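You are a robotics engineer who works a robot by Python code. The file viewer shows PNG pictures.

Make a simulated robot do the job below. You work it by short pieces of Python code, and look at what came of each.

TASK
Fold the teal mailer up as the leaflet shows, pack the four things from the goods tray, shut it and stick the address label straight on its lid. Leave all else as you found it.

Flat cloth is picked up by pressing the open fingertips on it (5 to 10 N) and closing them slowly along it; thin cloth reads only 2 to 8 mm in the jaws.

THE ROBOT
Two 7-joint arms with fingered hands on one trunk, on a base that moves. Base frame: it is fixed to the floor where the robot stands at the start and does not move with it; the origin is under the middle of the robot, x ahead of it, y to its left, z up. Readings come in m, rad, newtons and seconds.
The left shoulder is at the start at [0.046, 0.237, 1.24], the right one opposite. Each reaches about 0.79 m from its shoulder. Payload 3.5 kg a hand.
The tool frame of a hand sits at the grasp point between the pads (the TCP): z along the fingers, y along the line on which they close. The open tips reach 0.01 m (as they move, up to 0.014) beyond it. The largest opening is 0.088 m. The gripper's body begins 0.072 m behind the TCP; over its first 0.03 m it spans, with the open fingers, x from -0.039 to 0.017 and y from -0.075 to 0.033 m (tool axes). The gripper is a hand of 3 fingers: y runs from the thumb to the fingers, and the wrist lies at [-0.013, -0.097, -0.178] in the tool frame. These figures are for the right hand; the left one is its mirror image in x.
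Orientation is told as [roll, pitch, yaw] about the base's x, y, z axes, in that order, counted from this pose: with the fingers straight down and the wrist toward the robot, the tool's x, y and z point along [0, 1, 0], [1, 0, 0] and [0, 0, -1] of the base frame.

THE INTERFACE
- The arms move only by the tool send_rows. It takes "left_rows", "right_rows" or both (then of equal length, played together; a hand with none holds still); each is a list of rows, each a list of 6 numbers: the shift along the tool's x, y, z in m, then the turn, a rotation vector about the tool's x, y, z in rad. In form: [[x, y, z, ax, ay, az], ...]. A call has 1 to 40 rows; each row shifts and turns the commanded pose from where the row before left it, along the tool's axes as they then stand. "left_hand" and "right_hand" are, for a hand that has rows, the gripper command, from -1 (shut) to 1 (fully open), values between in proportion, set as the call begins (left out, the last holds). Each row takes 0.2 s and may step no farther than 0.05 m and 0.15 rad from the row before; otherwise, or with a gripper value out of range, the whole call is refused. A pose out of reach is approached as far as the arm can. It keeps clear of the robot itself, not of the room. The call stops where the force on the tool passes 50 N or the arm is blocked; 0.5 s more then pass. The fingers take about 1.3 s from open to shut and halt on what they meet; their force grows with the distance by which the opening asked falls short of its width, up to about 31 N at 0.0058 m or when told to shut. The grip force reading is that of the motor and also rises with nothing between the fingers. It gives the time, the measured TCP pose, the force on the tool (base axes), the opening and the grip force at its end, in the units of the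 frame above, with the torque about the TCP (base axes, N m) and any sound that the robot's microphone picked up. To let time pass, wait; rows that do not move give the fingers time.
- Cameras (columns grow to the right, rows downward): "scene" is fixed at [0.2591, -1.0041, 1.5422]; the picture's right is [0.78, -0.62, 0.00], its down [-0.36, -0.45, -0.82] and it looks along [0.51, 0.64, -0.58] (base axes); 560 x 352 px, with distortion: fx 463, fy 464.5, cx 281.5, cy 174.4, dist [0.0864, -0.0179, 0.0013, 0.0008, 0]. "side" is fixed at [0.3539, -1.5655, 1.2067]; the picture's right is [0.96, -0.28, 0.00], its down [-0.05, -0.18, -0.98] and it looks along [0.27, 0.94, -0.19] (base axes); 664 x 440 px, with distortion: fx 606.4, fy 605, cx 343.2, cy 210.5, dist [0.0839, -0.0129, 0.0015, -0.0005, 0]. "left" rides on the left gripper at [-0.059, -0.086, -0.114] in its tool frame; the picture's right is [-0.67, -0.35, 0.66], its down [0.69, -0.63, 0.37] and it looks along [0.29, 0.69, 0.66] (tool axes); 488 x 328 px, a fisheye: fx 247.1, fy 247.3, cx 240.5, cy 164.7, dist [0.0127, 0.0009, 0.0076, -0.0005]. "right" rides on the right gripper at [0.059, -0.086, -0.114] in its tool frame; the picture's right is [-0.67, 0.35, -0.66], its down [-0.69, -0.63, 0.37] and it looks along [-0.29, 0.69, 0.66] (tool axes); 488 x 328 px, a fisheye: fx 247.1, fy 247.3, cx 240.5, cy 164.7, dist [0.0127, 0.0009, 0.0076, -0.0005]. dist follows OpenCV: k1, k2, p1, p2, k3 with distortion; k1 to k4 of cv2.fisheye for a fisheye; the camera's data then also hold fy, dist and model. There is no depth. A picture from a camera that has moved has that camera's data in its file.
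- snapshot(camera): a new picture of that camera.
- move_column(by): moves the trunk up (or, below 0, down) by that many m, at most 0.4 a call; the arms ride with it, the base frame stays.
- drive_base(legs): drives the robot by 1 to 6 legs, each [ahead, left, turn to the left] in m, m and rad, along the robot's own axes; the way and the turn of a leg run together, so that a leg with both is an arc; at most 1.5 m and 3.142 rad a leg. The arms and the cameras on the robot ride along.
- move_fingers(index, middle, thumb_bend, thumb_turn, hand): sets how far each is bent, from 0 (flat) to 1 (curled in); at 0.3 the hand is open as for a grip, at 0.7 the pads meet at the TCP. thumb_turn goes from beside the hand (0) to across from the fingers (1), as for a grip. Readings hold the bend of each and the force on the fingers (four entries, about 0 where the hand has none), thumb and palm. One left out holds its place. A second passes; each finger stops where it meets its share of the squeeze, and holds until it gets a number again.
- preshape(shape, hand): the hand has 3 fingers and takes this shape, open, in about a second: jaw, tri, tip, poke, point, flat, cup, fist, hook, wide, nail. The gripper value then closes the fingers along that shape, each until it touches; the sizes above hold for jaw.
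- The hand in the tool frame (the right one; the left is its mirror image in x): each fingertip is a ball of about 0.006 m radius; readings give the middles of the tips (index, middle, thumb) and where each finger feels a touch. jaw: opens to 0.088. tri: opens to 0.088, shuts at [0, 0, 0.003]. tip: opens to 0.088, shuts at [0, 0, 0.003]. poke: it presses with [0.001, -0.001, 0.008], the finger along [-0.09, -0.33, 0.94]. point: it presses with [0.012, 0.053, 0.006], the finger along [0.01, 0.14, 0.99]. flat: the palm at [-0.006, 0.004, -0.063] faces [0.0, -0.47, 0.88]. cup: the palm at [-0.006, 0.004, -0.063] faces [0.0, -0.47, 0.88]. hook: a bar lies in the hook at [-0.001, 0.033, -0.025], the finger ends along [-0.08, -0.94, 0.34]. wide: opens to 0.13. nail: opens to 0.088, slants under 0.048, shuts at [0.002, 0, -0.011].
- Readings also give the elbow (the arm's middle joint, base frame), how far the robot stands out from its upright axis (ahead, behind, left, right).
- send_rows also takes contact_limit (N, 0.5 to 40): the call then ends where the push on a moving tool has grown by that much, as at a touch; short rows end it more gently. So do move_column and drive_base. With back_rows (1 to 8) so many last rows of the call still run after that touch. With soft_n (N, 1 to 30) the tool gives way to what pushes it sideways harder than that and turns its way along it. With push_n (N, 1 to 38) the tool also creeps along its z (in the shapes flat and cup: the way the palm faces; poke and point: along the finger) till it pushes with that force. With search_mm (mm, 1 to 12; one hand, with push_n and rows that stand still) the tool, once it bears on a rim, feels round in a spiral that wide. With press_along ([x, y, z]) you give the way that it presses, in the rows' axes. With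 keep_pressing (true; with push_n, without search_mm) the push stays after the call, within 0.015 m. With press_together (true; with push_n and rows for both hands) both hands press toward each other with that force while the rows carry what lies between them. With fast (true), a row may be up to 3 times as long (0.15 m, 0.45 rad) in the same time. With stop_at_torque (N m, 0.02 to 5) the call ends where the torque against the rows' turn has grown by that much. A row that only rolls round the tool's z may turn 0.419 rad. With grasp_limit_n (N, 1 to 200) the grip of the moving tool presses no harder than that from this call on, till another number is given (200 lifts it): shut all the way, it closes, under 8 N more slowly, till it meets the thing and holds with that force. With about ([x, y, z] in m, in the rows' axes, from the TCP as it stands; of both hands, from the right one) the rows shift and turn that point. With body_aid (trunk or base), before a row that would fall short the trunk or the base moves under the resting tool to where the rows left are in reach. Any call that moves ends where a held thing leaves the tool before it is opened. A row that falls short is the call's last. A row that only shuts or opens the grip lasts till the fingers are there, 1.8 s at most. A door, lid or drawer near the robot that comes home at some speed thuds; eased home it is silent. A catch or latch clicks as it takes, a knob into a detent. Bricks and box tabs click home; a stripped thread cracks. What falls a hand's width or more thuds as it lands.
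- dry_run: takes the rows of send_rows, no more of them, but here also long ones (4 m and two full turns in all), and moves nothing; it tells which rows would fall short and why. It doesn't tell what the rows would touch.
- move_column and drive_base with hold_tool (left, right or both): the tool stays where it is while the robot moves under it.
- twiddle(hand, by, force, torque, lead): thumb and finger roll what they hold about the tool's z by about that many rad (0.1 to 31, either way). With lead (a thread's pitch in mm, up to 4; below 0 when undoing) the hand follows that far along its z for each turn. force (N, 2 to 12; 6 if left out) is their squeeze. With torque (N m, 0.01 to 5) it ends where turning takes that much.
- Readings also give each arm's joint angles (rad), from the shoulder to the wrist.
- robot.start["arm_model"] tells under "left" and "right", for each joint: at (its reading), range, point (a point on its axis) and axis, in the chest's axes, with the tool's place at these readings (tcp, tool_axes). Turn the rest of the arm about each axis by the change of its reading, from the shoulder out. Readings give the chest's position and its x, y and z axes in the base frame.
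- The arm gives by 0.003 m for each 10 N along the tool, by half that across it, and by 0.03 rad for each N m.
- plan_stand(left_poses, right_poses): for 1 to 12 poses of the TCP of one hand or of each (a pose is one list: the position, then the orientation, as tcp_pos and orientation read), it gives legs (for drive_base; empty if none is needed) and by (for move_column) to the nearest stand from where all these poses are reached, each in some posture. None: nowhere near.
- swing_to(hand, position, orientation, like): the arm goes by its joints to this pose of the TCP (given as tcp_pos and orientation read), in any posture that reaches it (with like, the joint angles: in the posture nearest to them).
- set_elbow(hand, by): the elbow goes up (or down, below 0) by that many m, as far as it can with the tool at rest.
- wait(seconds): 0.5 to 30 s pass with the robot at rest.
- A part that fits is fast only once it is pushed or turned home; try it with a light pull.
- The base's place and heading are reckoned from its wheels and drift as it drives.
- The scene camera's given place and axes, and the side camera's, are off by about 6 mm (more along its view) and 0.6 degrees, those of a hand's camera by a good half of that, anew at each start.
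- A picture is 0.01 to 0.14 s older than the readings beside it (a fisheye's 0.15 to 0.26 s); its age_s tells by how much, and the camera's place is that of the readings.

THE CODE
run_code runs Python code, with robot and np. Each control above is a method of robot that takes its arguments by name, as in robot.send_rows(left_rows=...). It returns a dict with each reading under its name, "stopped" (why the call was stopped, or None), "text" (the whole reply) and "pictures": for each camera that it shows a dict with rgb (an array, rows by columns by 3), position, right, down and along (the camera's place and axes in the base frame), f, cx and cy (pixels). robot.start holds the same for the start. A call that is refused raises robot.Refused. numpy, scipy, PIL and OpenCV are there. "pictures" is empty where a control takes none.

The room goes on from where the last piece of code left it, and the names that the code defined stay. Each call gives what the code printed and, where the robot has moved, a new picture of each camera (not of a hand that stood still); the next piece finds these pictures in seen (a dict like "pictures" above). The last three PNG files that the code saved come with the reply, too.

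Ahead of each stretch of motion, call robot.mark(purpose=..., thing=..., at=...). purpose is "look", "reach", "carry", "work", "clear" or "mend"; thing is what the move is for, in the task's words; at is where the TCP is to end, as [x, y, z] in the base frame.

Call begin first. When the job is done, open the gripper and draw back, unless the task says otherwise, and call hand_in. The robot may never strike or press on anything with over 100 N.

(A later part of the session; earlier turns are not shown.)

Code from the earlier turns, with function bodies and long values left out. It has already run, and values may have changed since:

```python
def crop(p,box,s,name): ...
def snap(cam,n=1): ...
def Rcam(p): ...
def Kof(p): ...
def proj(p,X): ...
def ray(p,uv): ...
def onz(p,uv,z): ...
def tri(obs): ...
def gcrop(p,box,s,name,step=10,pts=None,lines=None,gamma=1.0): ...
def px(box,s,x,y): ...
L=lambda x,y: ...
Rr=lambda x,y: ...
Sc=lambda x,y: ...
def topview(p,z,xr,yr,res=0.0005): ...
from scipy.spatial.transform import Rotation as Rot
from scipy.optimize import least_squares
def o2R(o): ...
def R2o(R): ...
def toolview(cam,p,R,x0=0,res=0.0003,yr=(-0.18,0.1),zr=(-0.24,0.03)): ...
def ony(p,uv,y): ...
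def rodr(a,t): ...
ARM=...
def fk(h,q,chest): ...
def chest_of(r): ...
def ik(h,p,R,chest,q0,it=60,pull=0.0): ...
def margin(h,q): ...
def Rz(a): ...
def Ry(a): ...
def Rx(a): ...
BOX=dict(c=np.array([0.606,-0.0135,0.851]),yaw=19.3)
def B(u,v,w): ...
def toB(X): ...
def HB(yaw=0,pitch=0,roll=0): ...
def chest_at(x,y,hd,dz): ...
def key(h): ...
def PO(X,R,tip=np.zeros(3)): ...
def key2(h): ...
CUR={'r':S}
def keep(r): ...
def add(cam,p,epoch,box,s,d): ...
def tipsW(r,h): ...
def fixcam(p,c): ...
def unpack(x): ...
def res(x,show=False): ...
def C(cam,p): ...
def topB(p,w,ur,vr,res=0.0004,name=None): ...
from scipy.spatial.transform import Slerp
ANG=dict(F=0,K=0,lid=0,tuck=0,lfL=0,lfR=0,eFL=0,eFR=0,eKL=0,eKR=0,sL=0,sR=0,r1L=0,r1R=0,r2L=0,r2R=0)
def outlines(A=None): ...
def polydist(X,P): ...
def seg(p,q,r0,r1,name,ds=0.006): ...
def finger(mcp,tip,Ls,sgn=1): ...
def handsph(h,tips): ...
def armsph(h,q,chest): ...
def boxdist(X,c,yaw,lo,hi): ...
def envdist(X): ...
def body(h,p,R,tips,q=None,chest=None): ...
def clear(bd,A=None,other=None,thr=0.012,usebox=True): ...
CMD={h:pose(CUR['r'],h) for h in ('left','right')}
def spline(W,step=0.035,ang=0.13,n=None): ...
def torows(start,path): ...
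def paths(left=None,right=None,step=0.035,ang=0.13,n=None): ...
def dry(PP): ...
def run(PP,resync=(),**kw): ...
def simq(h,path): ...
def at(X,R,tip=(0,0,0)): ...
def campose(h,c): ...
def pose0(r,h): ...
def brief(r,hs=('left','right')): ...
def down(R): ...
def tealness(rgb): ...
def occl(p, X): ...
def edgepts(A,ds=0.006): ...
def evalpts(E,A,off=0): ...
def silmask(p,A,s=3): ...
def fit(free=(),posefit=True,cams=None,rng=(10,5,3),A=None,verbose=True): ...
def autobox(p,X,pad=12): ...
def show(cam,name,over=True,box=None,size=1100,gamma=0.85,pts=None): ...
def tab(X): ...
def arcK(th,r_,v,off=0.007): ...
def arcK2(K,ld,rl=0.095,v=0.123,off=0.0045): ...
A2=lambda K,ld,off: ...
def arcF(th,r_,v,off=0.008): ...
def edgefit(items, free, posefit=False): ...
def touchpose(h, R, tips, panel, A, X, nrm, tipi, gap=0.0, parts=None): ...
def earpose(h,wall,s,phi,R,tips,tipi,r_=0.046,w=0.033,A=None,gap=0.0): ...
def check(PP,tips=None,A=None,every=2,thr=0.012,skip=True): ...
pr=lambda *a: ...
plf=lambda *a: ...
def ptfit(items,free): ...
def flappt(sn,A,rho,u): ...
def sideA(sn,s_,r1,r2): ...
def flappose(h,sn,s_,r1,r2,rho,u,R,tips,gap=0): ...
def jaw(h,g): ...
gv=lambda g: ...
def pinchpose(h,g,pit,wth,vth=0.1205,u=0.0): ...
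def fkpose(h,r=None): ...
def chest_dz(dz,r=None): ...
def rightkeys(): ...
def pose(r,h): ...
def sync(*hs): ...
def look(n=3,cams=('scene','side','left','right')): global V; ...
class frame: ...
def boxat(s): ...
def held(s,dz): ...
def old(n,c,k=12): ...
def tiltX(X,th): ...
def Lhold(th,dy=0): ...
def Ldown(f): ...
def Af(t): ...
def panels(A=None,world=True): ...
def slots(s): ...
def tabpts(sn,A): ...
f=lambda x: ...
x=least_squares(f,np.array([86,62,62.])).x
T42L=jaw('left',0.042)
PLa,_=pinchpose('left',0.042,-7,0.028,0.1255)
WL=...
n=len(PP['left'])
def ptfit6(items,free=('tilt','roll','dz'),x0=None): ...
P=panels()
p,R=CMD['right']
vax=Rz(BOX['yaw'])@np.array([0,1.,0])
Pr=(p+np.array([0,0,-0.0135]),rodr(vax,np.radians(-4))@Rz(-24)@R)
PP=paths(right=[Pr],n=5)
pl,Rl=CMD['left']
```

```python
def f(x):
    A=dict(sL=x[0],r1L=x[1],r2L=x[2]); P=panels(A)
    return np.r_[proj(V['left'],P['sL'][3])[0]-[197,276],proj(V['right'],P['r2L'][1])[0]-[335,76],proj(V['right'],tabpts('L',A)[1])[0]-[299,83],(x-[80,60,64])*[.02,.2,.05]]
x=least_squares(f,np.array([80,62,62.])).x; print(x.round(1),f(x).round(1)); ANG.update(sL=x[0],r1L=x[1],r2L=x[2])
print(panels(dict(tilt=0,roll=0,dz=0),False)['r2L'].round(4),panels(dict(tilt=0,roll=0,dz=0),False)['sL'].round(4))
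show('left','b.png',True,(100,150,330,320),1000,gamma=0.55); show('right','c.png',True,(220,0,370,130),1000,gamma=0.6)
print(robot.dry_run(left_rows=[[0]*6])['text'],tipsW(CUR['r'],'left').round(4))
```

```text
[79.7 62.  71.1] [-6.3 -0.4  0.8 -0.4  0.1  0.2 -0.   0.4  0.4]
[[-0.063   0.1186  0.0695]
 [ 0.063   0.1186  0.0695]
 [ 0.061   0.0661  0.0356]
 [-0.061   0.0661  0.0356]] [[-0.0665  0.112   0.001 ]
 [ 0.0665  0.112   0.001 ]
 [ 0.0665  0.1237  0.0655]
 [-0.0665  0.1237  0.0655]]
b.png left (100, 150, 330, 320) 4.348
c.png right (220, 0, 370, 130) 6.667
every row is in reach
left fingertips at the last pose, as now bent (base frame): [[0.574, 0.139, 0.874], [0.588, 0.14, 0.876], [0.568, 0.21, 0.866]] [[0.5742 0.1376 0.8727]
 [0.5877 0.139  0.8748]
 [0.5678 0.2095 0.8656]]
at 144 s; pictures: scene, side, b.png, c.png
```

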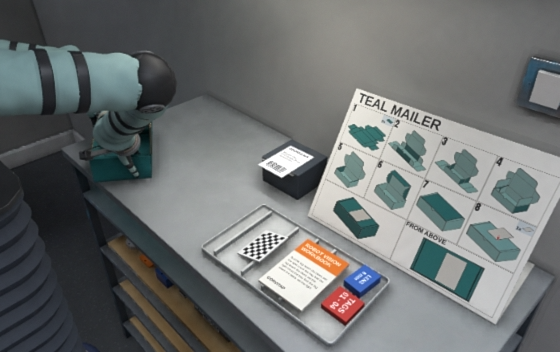

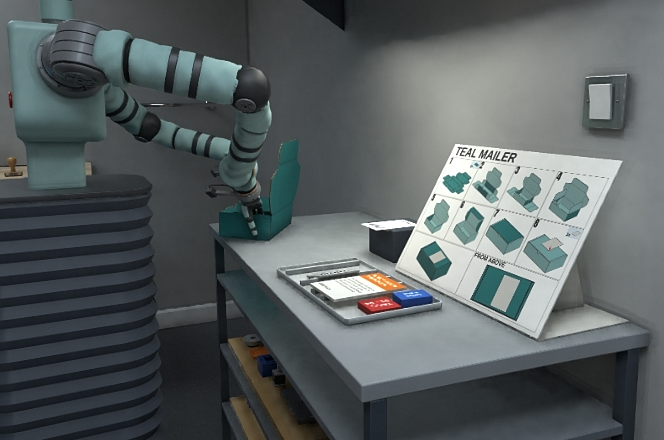

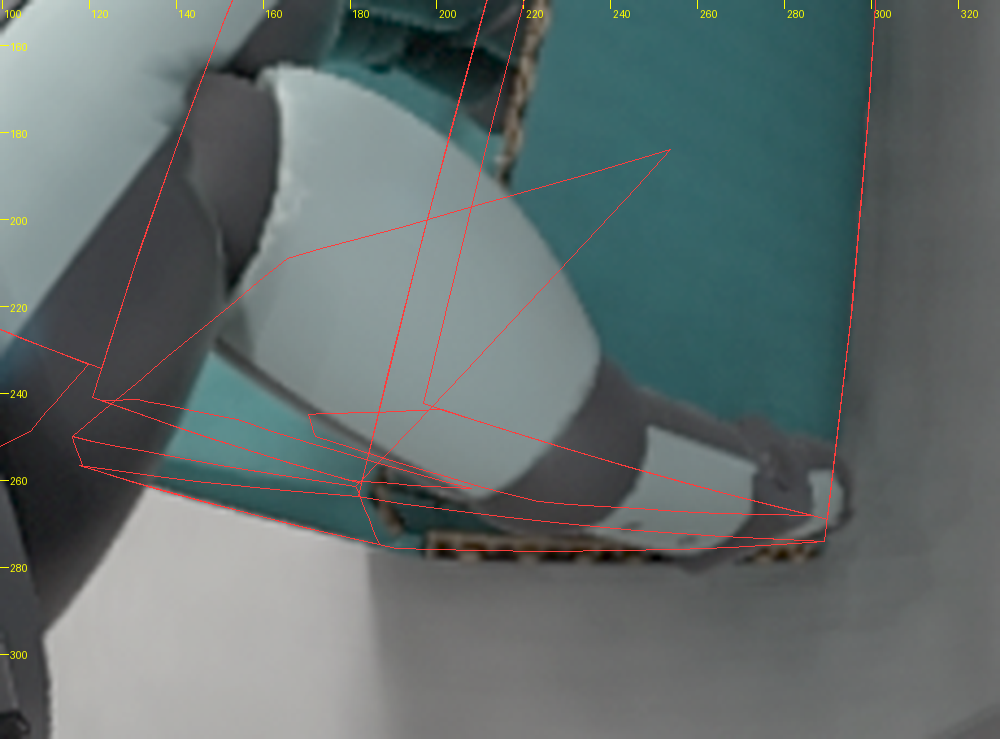

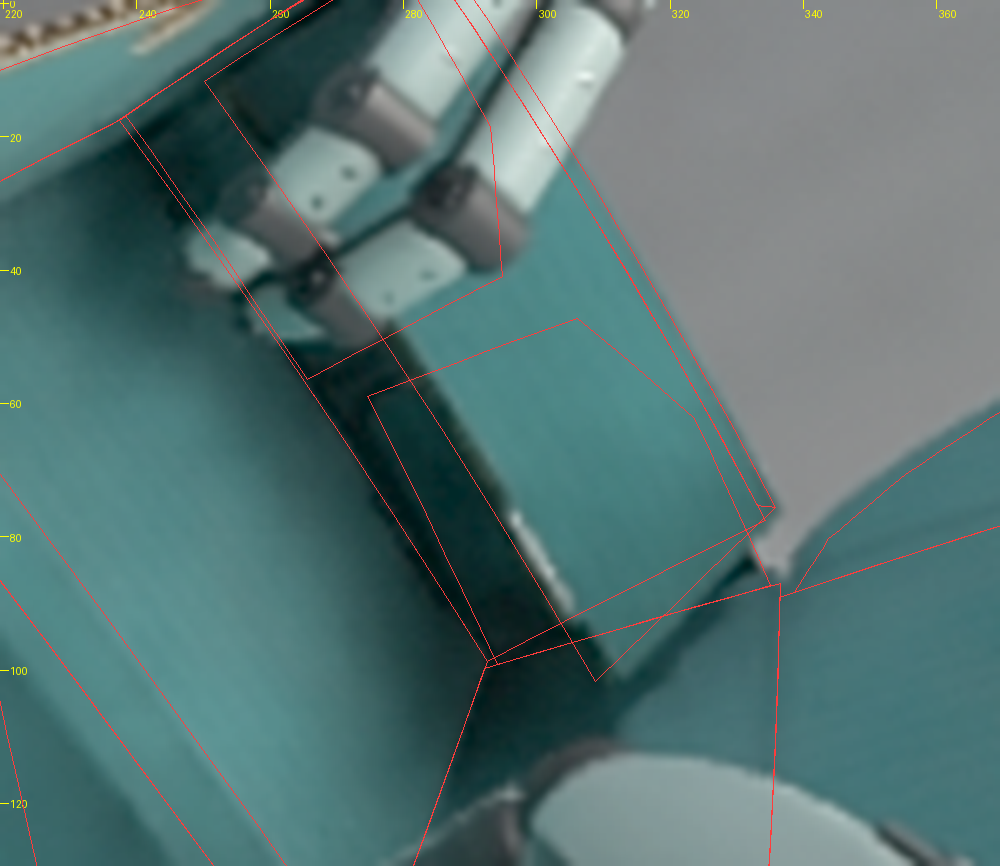

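```python
A_flat=dict(tilt=0,roll=0,dz=0)
T60=jaw('left',0.06); p,R=CMD['left']; ub=Rz(BOX['yaw'])
with frame(BOX['c'].copy(),BOX['yaw']):
    Pab,_=pinchpose('left',0.044,-10,0.086,0.136)
WL=[(p+ub@np.array([-0.002,-0.003,0.03]),R),(p+ub@np.array([0.004,0.002,0.066]),Rz(-6)@R),(Pab[0]+ub@np.array([-0.015,-0.006,0.012]),HB(-80,-9)),Pab]
PP=paths(left=WL,step=0.022,ang=0.12); n=len(PP['left']); p,R=CMD['right']
Pr=(p+np.array([0,0,-0.004]),rodr(ub[:,1],np.radians(-3))@R); PP['right']=spline([(p,R),Pr],n=3)+[Pr]*(n-3)
print(n); check({'left':PP['left']},tips={'left':T60},every=1,thr=0.008); dry(PP)
```

```text
8
0 left m0.69 e0.000 thumb2~F:2 thumb2~eFL:2 thumb2~r2L:7 thumb2~sL:7
0  (still) right index3~r2R:-5 middle3~r2R:-4 thumb2~sR:-2 thumb2~eKR:0 index3~eKR:1 middle3~eKR:2 index3~sR:4 middle3~sR:4 thumb1~sR:5 thumb1~eKR:6 thumb1~r1R:6 thumb2~r2R:6
1 left m0.67 e0.000 thumb2~F:3 thumb2~eFL:3 thumb2~r2L:6
1  (still) right index3~r2R:-5 middle3~r2R:-4 thumb2~sR:-2 thumb2~eKR:0 index3~eKR:1 middle3~eKR:2 index3~sR:4 middle3~sR:4 thumb1~sR:5 thumb1~eKR:6 thumb1~r1R:6 thumb2~r2R:6
2 left m0.61 e0.000 
2  (still) right index3~r2R:-5 middle3~r2R:-4 thumb2~sR:-2 thumb2~eKR:0 index3~eKR:1 middle3~eKR:2 index3~sR:4 middle3~sR:4 thumb1~sR:5 thumb1~eKR:6 thumb1~r1R:6 thumb2~r2R:6
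3 left m0.55 e0.000 
3  (still) right index3~r2R:-5 middle3~r2R:-4 thumb2~sR:-2 thumb2~eKR:0 index3~eKR:1 middle3~eKR:2 index3~sR:4 middle3~sR:4 thumb1~sR:5 thumb1~eKR:6 thumb1~r1R:6 thumb2~r2R:6
4 left m0.48 e0.000 
4  (still) right index3~r2R:-5 middle3~r2R:-4 thumb2~sR:-2 thumb2~eKR:0 index3~eKR:1 middle3~eKR:2 index3~sR:4 middle3~sR:4 thumb1~sR:5 thumb1~eKR:6 thumb1~r1R:6 thumb2~r2R:6
5 left m0.42 e0.000 
5  (still) right index3~r2R:-5 middle3~r2R:-4 thumb2~sR:-2 thumb2~eKR:0 index3~eKR:1 middle3~eKR:2 index3~sR:4 middle3~sR:4 thumb1~sR:5 thumb1~eKR:6 thumb1~r1R:6 thumb2~r2R:6
6 left m0.39 e0.000 
6  (still) right index3~r2R:-5 middle3~r2R:-4 thumb2~sR:-2 thumb2~eKR:0 index3~eKR:1 middle3~eKR:2 index3~sR:4 middle3~sR:4 thumb1~sR:5 thumb1~eKR:6 thumb1~r1R:6 thumb2~r2R:6
7 left m0.30 e0.000 
7  (still) right index3~r2R:-5 middle3~r2R:-4 thumb2~sR:-2 thumb2~eKR:0 index3~eKR:1 middle3~eKR:2 index3~sR:4 middle3~sR:4 thumb1~sR:5 thumb1~eKR:6 thumb1~r1R:6 thumb2~r2R:6
every row is in reach
left fingertips at the last pose, as now bent (base frame): [[0.61, 0.15, 0.932], [0.622, 0.143, 0.933], [0.646, 0.212, 0.92]]
right fingertips at the last pose, as now bent (base frame): [[0.565, -0.021, 0.852], [0.579, -0.027, 0.855], [0.566, -0.038, 0.855]]
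at 144 s; pictures: scene, side
```

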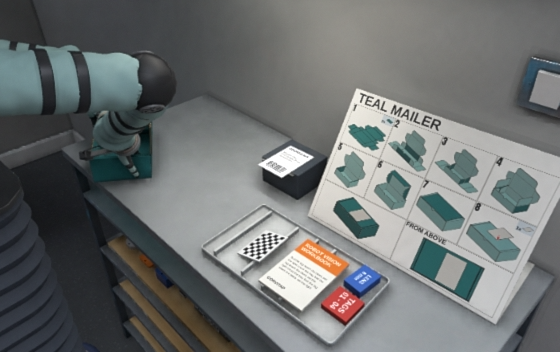

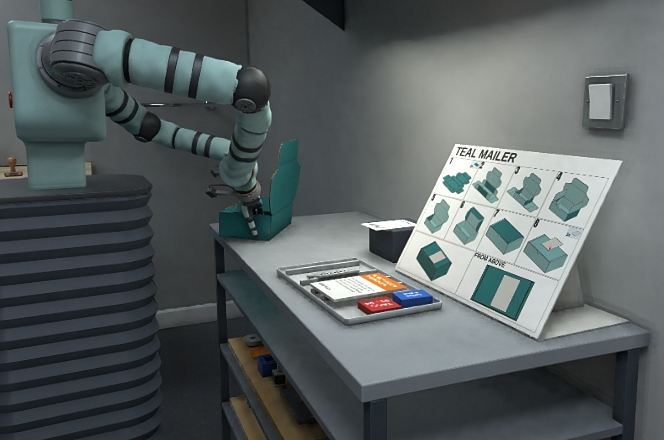

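```python
def pinchpose(h,g,pit,wth,vth=0.1205,u=0.0,yaw=90):
    s=1 if h=='left' else -1; R=HB(-yaw*s,pit); T=jaw(h,g); return at(B(u,s*vth,wth),R,T[2]),T
for yw in (90,82):
  for u in (0,-0.012):
    W=WL[:3]+[pinchpose('left',0.044,-10,0.086,0.136,u,yw)[0],pinchpose('left',0.044,-9,0.030,0.127,u,yw)[0],pinchpose('left',0.010,-4,0.029,0.1205,u,yw)[0]]
    P2_=paths(left=W,step=0.03); Q=simq('left',P2_['left']); print(yw,u,Q[-1][0].round(2),round(Q[-1][1],4),[round(float(margin('left',q)),2) for q,e in Q[-4:]]); dry(P2_)
print(ARM['left']['rng'])
```

```text
90 0 [ 1.15  0.25 -0.23  0.08  1.75 -2.01 -1.62] 0.008 [0.37, 0.16, 0.35, 0.04]
left hand would fall short: row 8 (row 8: the arm is stretched; short by 0.034 m and 0.017 rad; the last pose is in reach with the trunk moved by -0.1 m; with body_aid the robot looks for a place from which the rows are in reach)
left fingertips at the last pose, as now bent (base frame): [[0.61, 0.15, 0.867], [0.622, 0.143, 0.868], [0.646, 0.213, 0.862]]
90 -0.012 [ 1.05  0.35 -0.6   0.34  2.15 -2.03 -1.48] 0.0 [0.36, 0.44, 0.17, 0.31]
every row is in reach
left fingertips at the last pose, as now bent (base frame): [[0.599, 0.155, 0.867], [0.611, 0.148, 0.868], [0.635, 0.218, 0.862]]
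82 0 [ 1.03  0.36 -0.59  0.37  2.12 -1.93 -1.41] 0.0 [0.4, 0.44, 0.17, 0.34]
every row is in reach
left fingertips at the last pose, as now bent (base frame): [[0.616, 0.147, 0.867], [0.629, 0.142, 0.868], [0.643, 0.214, 0.863]]
82 -0.012 [ 0.95  0.44 -0.66  0.58  2.19 -1.91 -1.33] 0.0 [0.38, 0.45, 0.47, 0.54]
every row is in reach
left fingertips at the last pose, as now bent (base frame): [[0.605, 0.152, 0.867], [0.618, 0.147, 0.868], [0.632, 0.219, 0.863]]
[[-1.15192  2.96706]
 [-0.40143  2.56563]
 [-2.56563  2.56563]
 [ 0.03491  2.51327]
 [-2.86234  2.86234]
 [-2.86234  2.86234]
 [-3.00197  3.00197]]
at 144 s; pictures: scene, side
```

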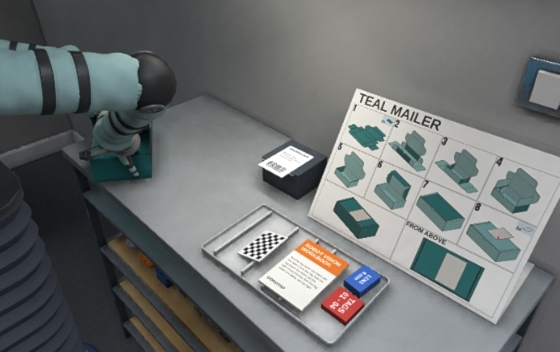

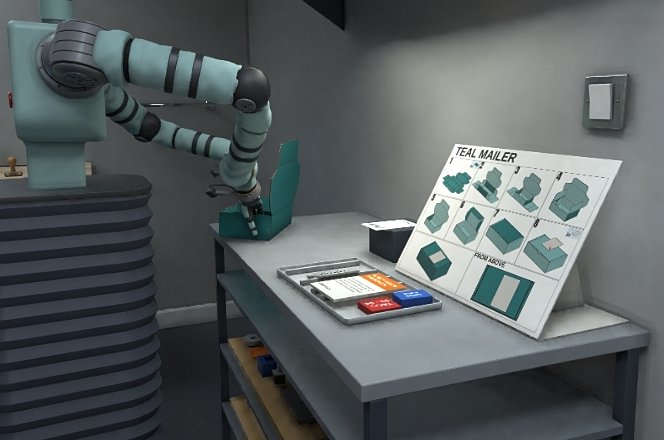

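```python
cF=np.array([0.611,-0.015,BOX['c'][2]]); yF=6.0; c0,y0=BOX['c'].copy(),BOX['yaw']
p,R=CMD['right']; pinR=toB(p); dyaw=np.degrees(np.arctan2(R[1,1],R[0,1]))-90-y0; print(pinR,dyaw)
def boxat(t):
    yw=y0+(yF-y0)*t; pw=p+((cF+Rz(yF)@pinR)-p)*t; return pw-Rz(yw)@pinR,yw
def Rpose(t,dz,ro):
    c,yw=boxat(t); return (c+Rz(yw)@pinR+np.array([0,0,dz]),rodr(Rz(yw)[:,1],np.radians(ro))@Rz(yw-y0-dyaw*t+1.5*t)@R)
pl,Rl=CMD['left']; ub=Rz(y0)
up1=spline([(pl,Rl),(pl+ub@np.array([-0.003,-0.002,0.03]),Rl),(pl+ub@np.array([-0.002,0.0,0.07]),Rl)],n=4)
with frame(cF,yF): Pab,_=pinchpose('left',0.044,-10,0.092,0.136,0.0)
N=10; ts=(1-np.cos(np.linspace(0,np.pi,N+1)[1:]))/2*0.6+np.linspace(0,1,N+1)[1:]*0.4
PR=[(p,R)]*4+[Rpose(t,0.0015*np.sin(np.pi*min(1,t*1.1))-0.004*max(0,t-0.8)/0.2,-3*t) for t in ts]
tl=np.clip(ts,0,1)**1.3; sl=Slerp([0,1],Rot.from_matrix([up1[-1][1],Pab[1]]))
PL=up1+[(up1[-1][0]+(Pab[0]-up1[-1][0])*t+np.array([-0.012,0,0.006])*np.sin(np.pi*t),sl(t).as_matrix()) for t in tl]
PP={'left':PL,'right':PR}; dry(PP)
QL,QR=simq('left',PL),simq('right',PR); ch=chest_of(CUR['r'])
for i in range(0,14):
    t=0 if i<4 else ts[i-4]
    with frame(*boxat(t)):
        bl=body('left',*PL[i],T60,QL[i][0],ch); br=body('right',*PR[i],CUR['r']['right_fingertips'],QR[i][0],ch)
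        print(i,round(margin('left',QL[i][0]),2),round(margin('right',QR[i][0]),2),'L',clear(bl,None,br,0.015),'| R',' '.join(x for x in clear(br,None,None,0.012).split() if not x.startswith(('thumb','index','middle'))))
```

```text
[ 0.03090851 -0.10821584  0.01931672] -1.425506741667732
every row is in reach
left fingertips at the last pose, as now bent (base frame): [[0.596, 0.057, 0.938], [0.61, 0.057, 0.939], [0.594, 0.128, 0.926]]
right fingertips at the last pose, as now bent (base frame): [[0.647, -0.113, 0.853], [0.662, -0.11, 0.855], [0.657, -0.127, 0.856]]
0 0.69 0.67 L thumb2~F:2 thumb2~eFL:2 thumb2~sL:6 thumb2~r2L:8 thumb1~F:10 thumb1~eFL:11 thumb1~r1L:11 thumb1~r2L:11 thumb2~r1L:11 middle3~r2L:12 thumb1~sL:14 | R palm~r1R:11 palm~r2R:11
1 0.69 0.69 L thumb2~F:5 thumb2~eFL:5 thumb2~r2L:8 thumb2~sL:10 thumb2~r1L:11 | R palm~r1R:11 palm~r2R:11
2 0.68 0.72 L thumb2~F:8 thumb2~eFL:9 thumb2~r2L:10 thumb2~r1L:11 thumb2~sL:13 | R palm~r1R:11 palm~r2R:11
3 0.67 0.74 L  | R palm~r1R:11 palm~r2R:11
4 0.68 0.74 L  | R palm~r1R:11 palm~r2R:11
5 0.7 0.72 L  | R palm~r1R:11 palm~r2R:11
6 0.71 0.68 L  | R palm~r1R:12 palm~r2R:12
7 0.73 0.59 L  | R palm~r1R:12 palm~r2R:12
8 0.75 0.47 L  | R palm~r1R:12 palm~r2R:12
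9 0.77 0.33 L  | R palm~r1R:11 palm~r2R:11
10 0.78 0.24 L  | R palm~r1R:11 palm~r2R:11
11 0.79 0.21 L  | R palm~r1R:9 palm~r2R:9
12 0.81 0.21 L  | R palm~r1R:7 palm~r2R:7 palm~sR:10
13 0.81 0.23 L  | R palm~r1R:6 palm~r2R:6 palm~sR:9
at 144 s; pictures: scene, side
```

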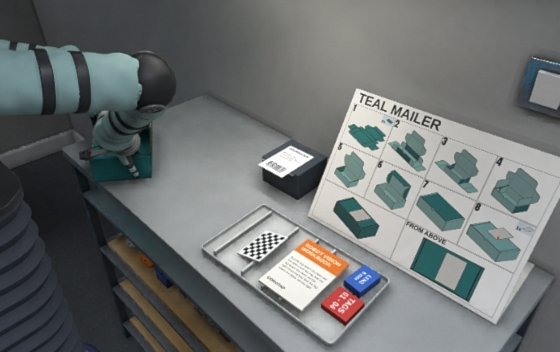

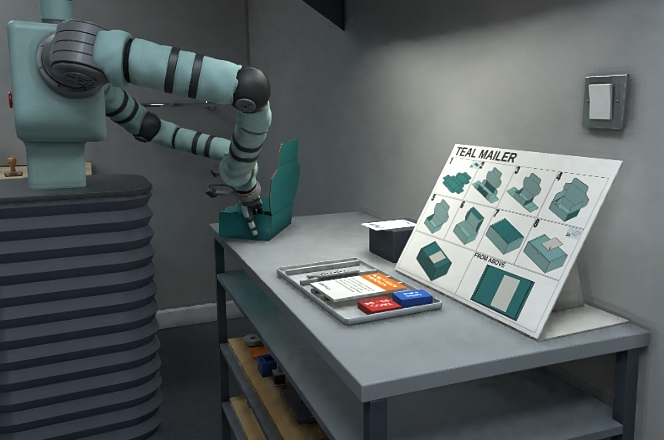

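```python
robot.mark(purpose='mend',thing='teal mailer: slide it straight, away from the table edge',at=[float(x) for x in PR[-1][0]])
r=run(PP)
BOX['c'],BOX['yaw']=cF.copy(),yF; ANG.update(tilt=1,roll=0,dz=0)
look(5); fit(('tilt','roll','dz','K'),rng=(12,8,5,3))
print('base corners (table frame)',tab(panels()['base'])); brief(r)
show('left','b.png',True,(0,0,488,328),1200,gamma=0.6); show('right','c.png',True,(0,0,488,328),1200); show('side','a.png',True,(200,125,330,265),900)
```

```text
t 147.2 stopped: None
  left box [ 7.8 14.6 94.7] err [-0.3 -1.  -4.2] 0.3 Fbox [-0.5  0.5  0. ] open 0.0615 ff [0.1, 0.0, 0.1, 0.1, 0.0, 0.0] q [0.862, 0.764, -0.963, 1.417, 2.183, -1.175, -0.834] elb [0.3478, 0.354, 1.1439]
    tips box [[22.3, -18.0, 96.3], [34.2, -11.4, 98.5], [-10.8, 45.6, 85.5]] bend [0.43, 0.43, 0.42, 0.99]
  right box [ 148.3 -152.5   16.3] err [-0.1 -0.6  1. ] 0.4 Fbox [-0.6  0.7  3.8] open 0.0056 ff [18.8, 10.4, 0.0, 0.0, 28.0, 0.0] q [1.52, 0.588, -2.302, 1.285, 0.227, 0.436, 0.845] elb [0.5243, -0.3351, 1.2652]
    tips box [[141.0, -149.9, 13.0], [153.7, -139.0, 15.5], [155.3, -159.8, 15.8]] bend [0.7, 0.7, 0.65, 1.0]
  > right_touch: [[0.0056, 0.0047, 0.0029], [-0.0109, 0.0037, 0.0019], [-0.0028, -0.0055, 0.0013]]
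fit [ 0.6059 -0.015   0.8407] 9.79 {'tilt': (np.float64(1.5), np.float64(0.2)), 'roll': (np.float64(0.7), np.float64(0.1)), 'dz': (np.float64(-3.3), np.float64(0.3)), 'K': (np.float64(84.8), np.float64(0.3))} n [('scene', 217), ('side', 220), ('left', 189), ('right', 79)] rms 0.55
base corners (table frame) [[ 5.440e-02 -3.760e-01 -2.000e-04]
 [ 1.870e-01 -3.665e-01 -3.700e-03]
 [ 1.710e-01 -1.430e-01 -1.000e-03]
 [ 3.840e-02 -1.526e-01  2.500e-03]]
t 147.2 stopped: None
  left box [ 10.9 106.3  94.7] err [-0.8 -0.6 -4.2] 0.3 Fbox [-0.1  0.7  0. ] open 0.0615 ff [0.1, 0.0, 0.1, 0.1, 0.0, 0.0] q [0.862, 0.764, -0.963, 1.417, 2.183, -1.175, -0.834] elb [0.3478, 0.354, 1.1439]
    tips box [[3.8, 71.4, 96.3], [17.2, 69.8, 98.5], [13.7, 142.4, 85.5]] bend [0.43, 0.43, 0.42, 0.99]
  right box [  28.3 -111.3   16.3] err [-0.5 -0.5  1. ] 0.4 Fbox [-0.   0.9  3.8] open 0.0056 ff [18.8, 10.4, 0.0, 0.0, 28.0, 0.0] q [1.52, 0.588, -2.302, 1.285, 0.227, 0.436, 0.845] elb [0.5243, -0.3351, 1.2652]
    tips box [[23.8, -104.9, 13.0], [40.5, -103.5, 15.5], [29.7, -121.3, 15.8]] bend [0.7, 0.7, 0.65, 1.0]
  > right_touch: [[0.0056, 0.0047, 0.0029], [-0.0109, 0.0037, 0.0019], [-0.0028, -0.0055, 0.0013]]
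b.png left (0, 0, 488, 328) 2.459
c.png right (0, 0, 488, 328) 2.459
a.png side (200, 125, 330, 265) 6.429
at 147 s; pictures: scene, right, left, side, b.png, c.png, a.png
```

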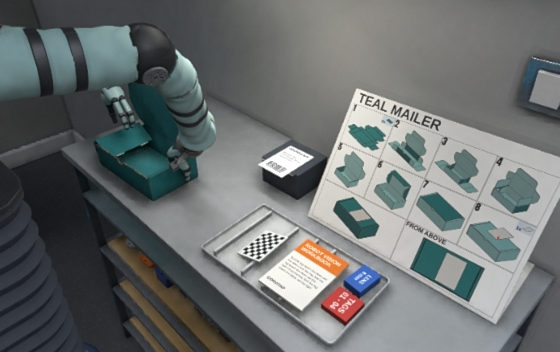

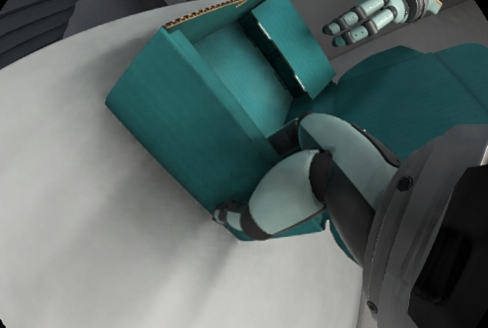

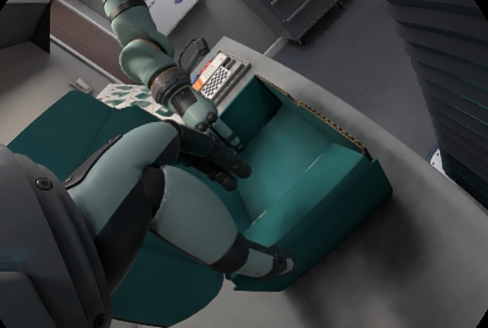

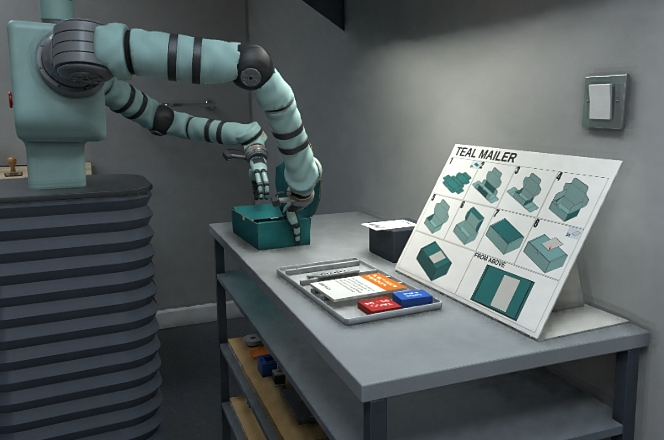

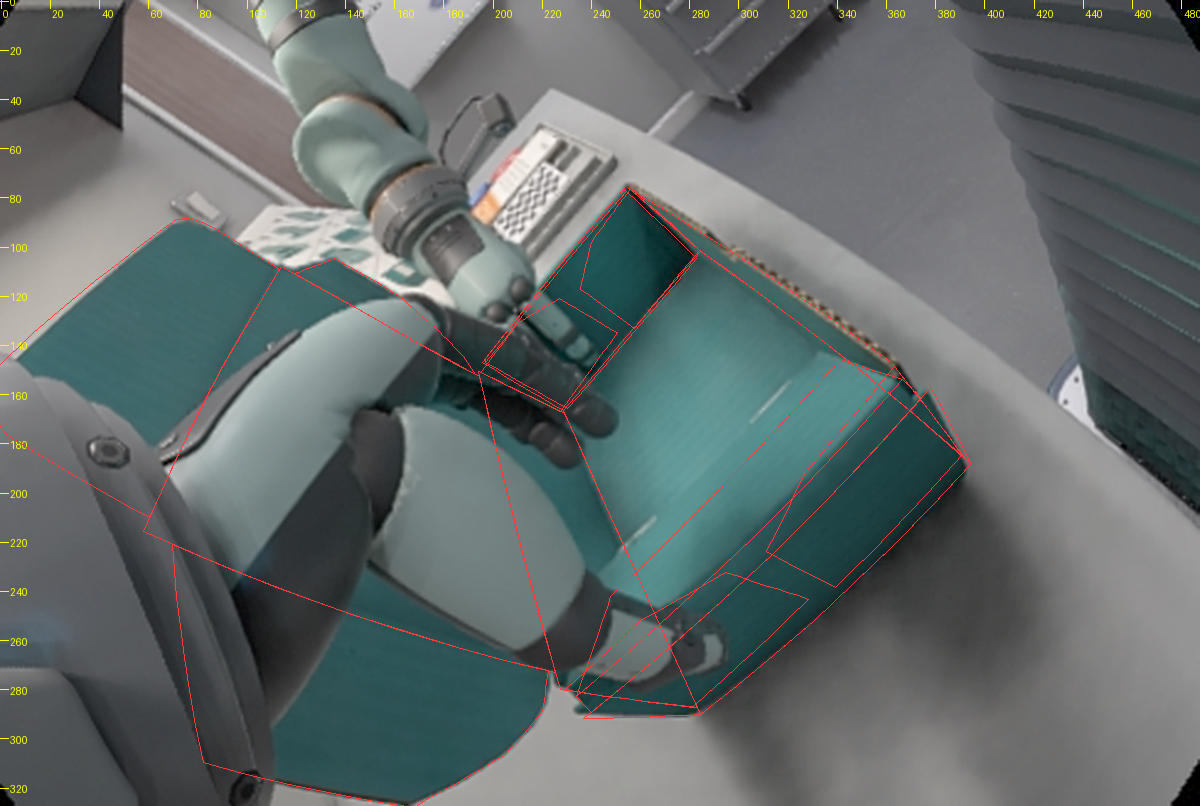

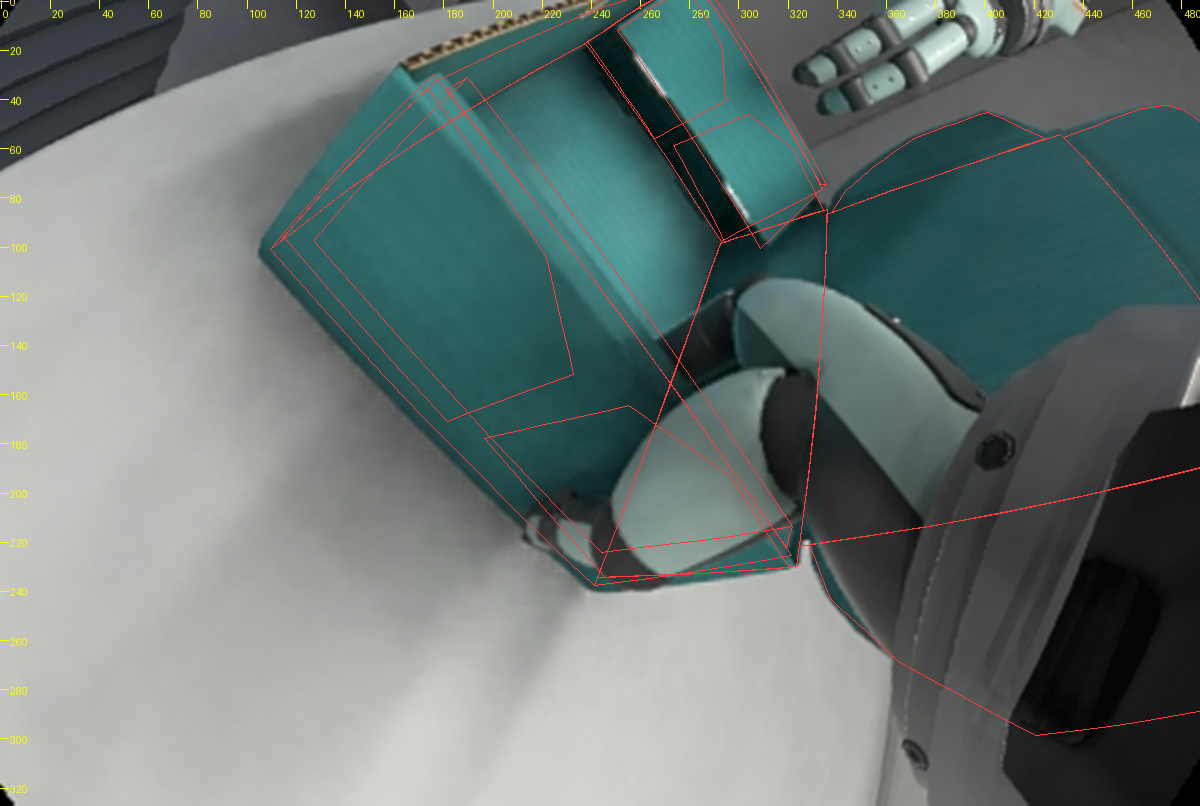

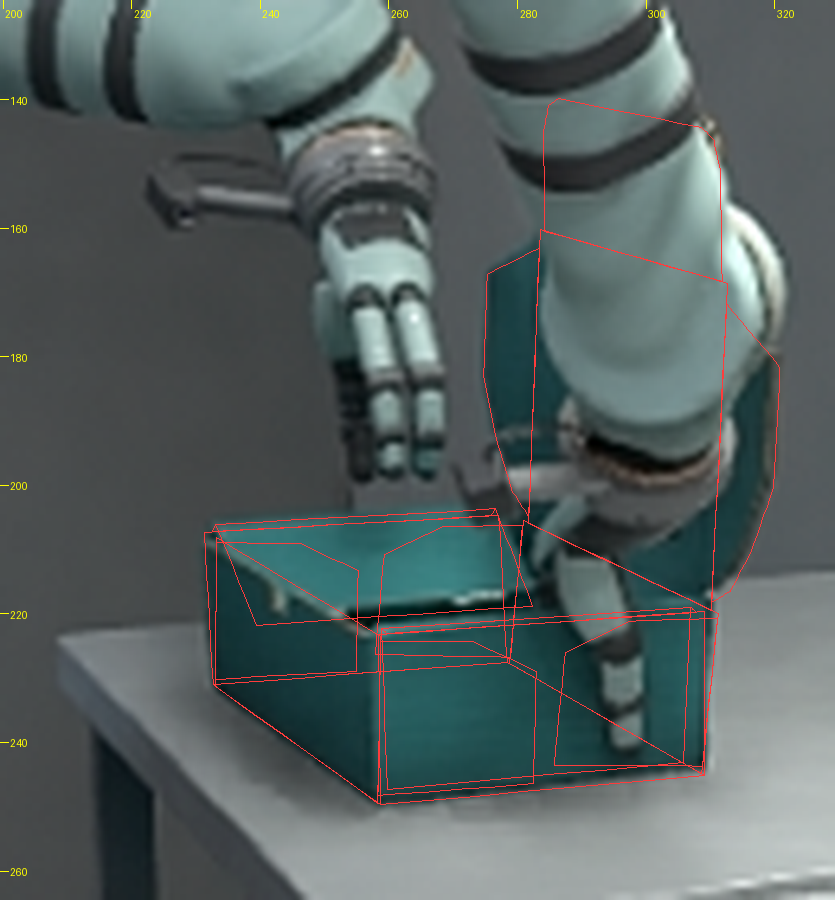

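```python
ANG.update(tilt=1.5,roll=0,dz=0,sL=81,r1L=60,r2L=67)
W=[pinchpose('left',0.044,-10,0.068,0.136,0.002)[0],pinchpose('left',0.044,-9,0.033,0.128,0.002)[0]]
PP=paths(left=W,step=0.010); print(len(PP['left'])); dry(PP)
robot.mark(purpose='mend',thing='left inner flap that came loose',at=[float(x) for x in W[-1][0]])
r=run(PP,left_hand=gv(0.044)); brief(r,('right',))
look(4); ANG.update(sL=88,r1L=68,r2L=72)
show('left','b.png',True,(100,0,488,328),1100,gamma=0.6); show('right','c.png',False,(200,0,380,140),1000,gamma=0.6)
```

```text
7
every row is in reach
left fingertips at the last pose, as now bent (base frame): [[0.59, 0.048, 0.878], [0.603, 0.049, 0.879], [0.582, 0.119, 0.867]]
t 149.2 stopped: None
  left box [ 0.3 99.6 35.7] err [-1.2 -0.3 -3.7] 0.7 Fbox [-0.5 -0.1  0.5] open 0.044 ff [0.2, 0.4, 0.0, 0.0, 0.0, 0.0] q [0.768, 0.695, -0.979, 1.363, 2.058, -1.052, -0.881] elb [0.331, 0.3409, 1.1118]
    tips box [[-4.6, 71.9, 37.5], [10.1, 71.4, 37.0], [0.4, 127.5, 27.9]] bend [0.5, 0.5, 0.5, 1.0]
  > left_touch: [-, [0.01, 0.0221, 0.0066], -]
  > right_touch: [[0.0052, 0.0042, 0.0025], [-0.009, 0.0041, 0.0018], [-0.0005, -0.0047, 0.0009]]
t 149.2 stopped: None
  right box [  30.  -112.6   17.4] err [ 1.3 -1.7  2.1] 0.4 Fbox [1.2 0.9 3. ] open 0.0057 ff [18.6, 9.6, 0.0, 0.0, 27.0, 0.0] q [1.52, 0.592, -2.3, 1.283, 0.225, 0.44, 0.841] elb [0.5244, -0.3358, 1.2688]
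    tips box [[25.6, -106.2, 14.1], [39.8, -104.9, 16.9], [31.0, -121.8, 17.0]] bend [0.7, 0.7, 0.65, 1.0]
  > left_touch: [-, [0.01, 0.0221, 0.0066], -]
  > right_touch: [[0.0052, 0.0042, 0.0025], [-0.009, 0.0041, 0.0018], [-0.0005, -0.0047, 0.0009]]
b.png left (100, 0, 488, 328) 2.835
c.png right (200, 0, 380, 140) 5.556
at 149 s; pictures: scene, left, side, b.png, c.png
```

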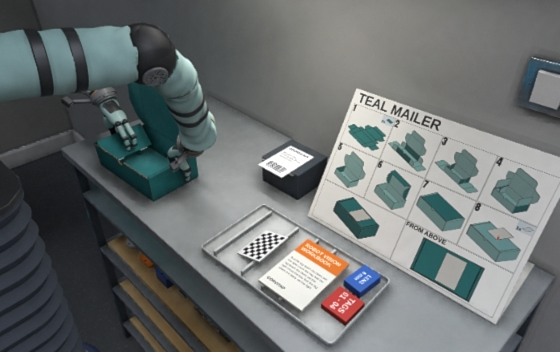

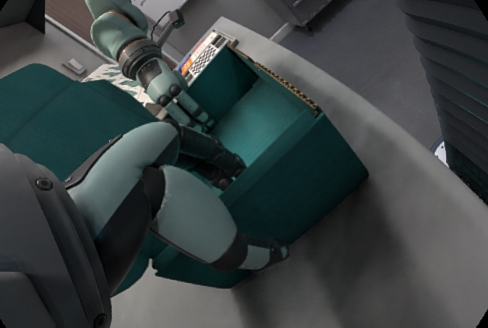

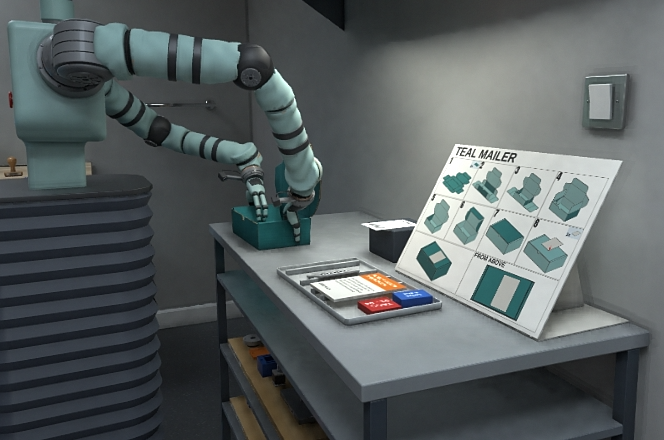

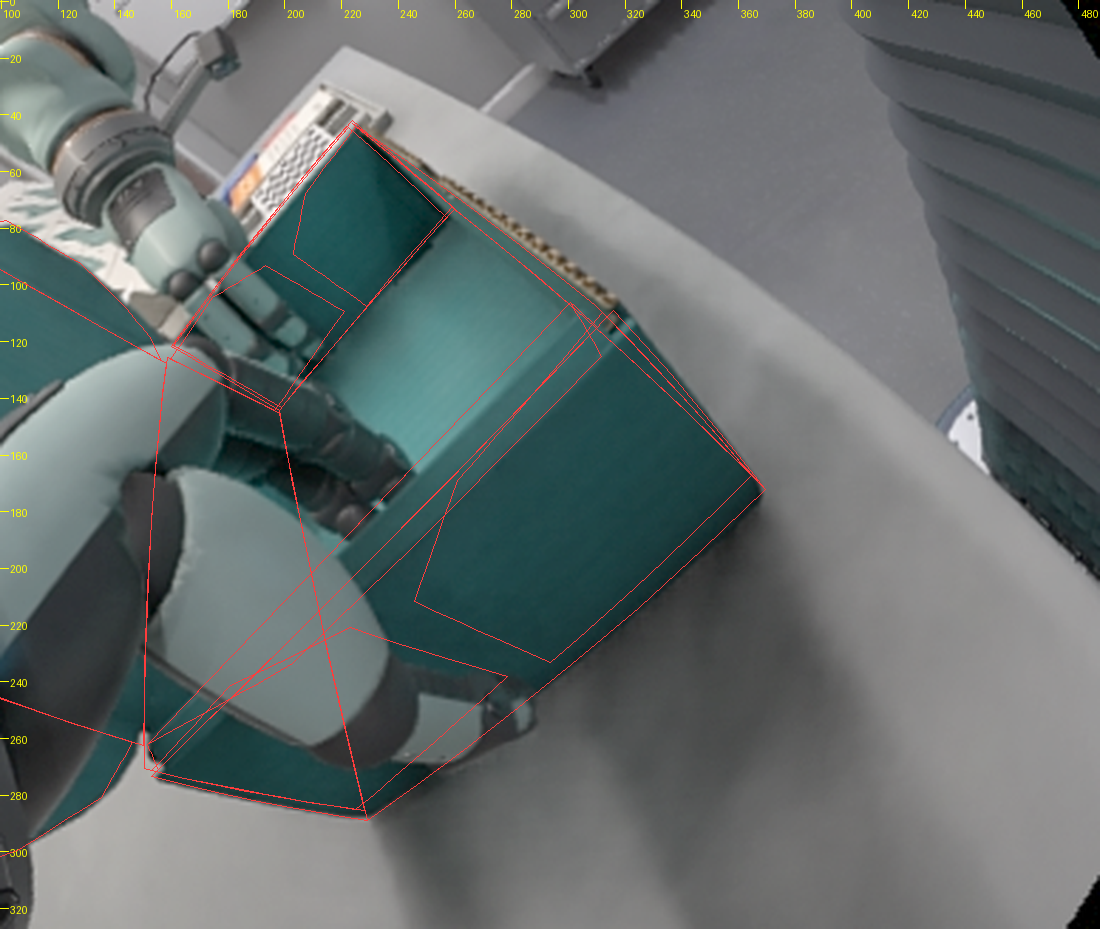

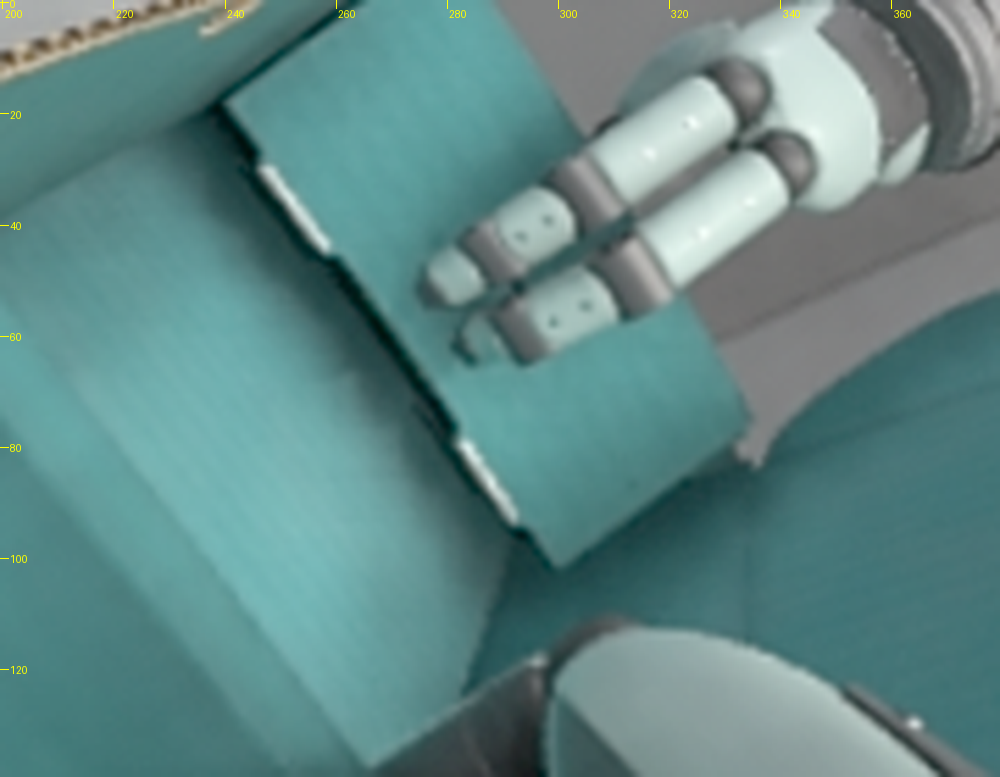

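```python
P10L,_=pinchpose('left',0.010,-4,0.0335,0.1205,0.002)
PP=paths(left=[P10L],n=4); PP['left']+=[P10L]*3
robot.mark(purpose='mend',thing='left inner flap tabs into their slots',at=[float(x) for x in P10L[0]])
r=run(PP,left_hand=-1); brief(r,('right',))
look(5)
show('left','b.png',False,(100,0,488,328),1100,gamma=0.6); show('right','c.png',False,(200,0,380,140),1000,gamma=0.6)
```

```text
t 151.1 stopped: None
  left box [-1.000e-01  1.075e+02  3.100e+01] err [-1.6 -1.4 -5.3] 0.6 Fbox [-0.4  0.7  0.3] open 0.0269 ff [0.6, 0.3, 0.0, 0.0, 1.0, 0.1] q [0.81, 0.707, -1.035, 1.379, 1.984, -1.065, -0.784] elb [0.342, 0.3404, 1.121]
    tips box [[-5.6, 78.5, 29.0], [9.0, 79.7, 29.6], [-0.2, 119.6, 26.9]] bend [0.5, 0.5, 0.67, 1.0]
  > left_touch: [[-0.0047, 0.0229, 0.0059], [0.0086, 0.0234, 0.0054], [-0.0001, -0.0054, 0.0025]]
  > right_touch: [[0.0045, 0.004, 0.0026], [-0.0092, 0.0037, 0.0019], [0.0008, -0.0051, 0.0008]]
t 151.1 stopped: None
  right box [  29.8 -112.6   17.4] err [ 1.  -1.7  2.1] 0.3 Fbox [1.4 0.8 4.6] open 0.0057 ff [18.9, 10.1, 0.0, 0.0, 28.4, 0.0] q [1.52, 0.592, -2.3, 1.283, 0.223, 0.442, 0.841] elb [0.5244, -0.3358, 1.2688]
    tips box [[24.8, -104.6, 13.9], [39.5, -104.9, 16.9], [29.7, -121.1, 16.3]] bend [0.7, 0.7, 0.65, 1.0]
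  > left_touch: [[-0.0047, 0.0229, 0.0059], [0.0086, 0.0234, 0.0054], [-0.0001, -0.0054, 0.0025]]
  > right_touch: [[0.0045, 0.004, 0.0026], [-0.0092, 0.0037, 0.0019], [0.0008, -0.0051, 0.0008]]
b.png left (100, 0, 488, 328) 2.835
c.png right (200, 0, 380, 140) 5.556
at 151 s; pictures: scene, left, side, b.png, c.png
```

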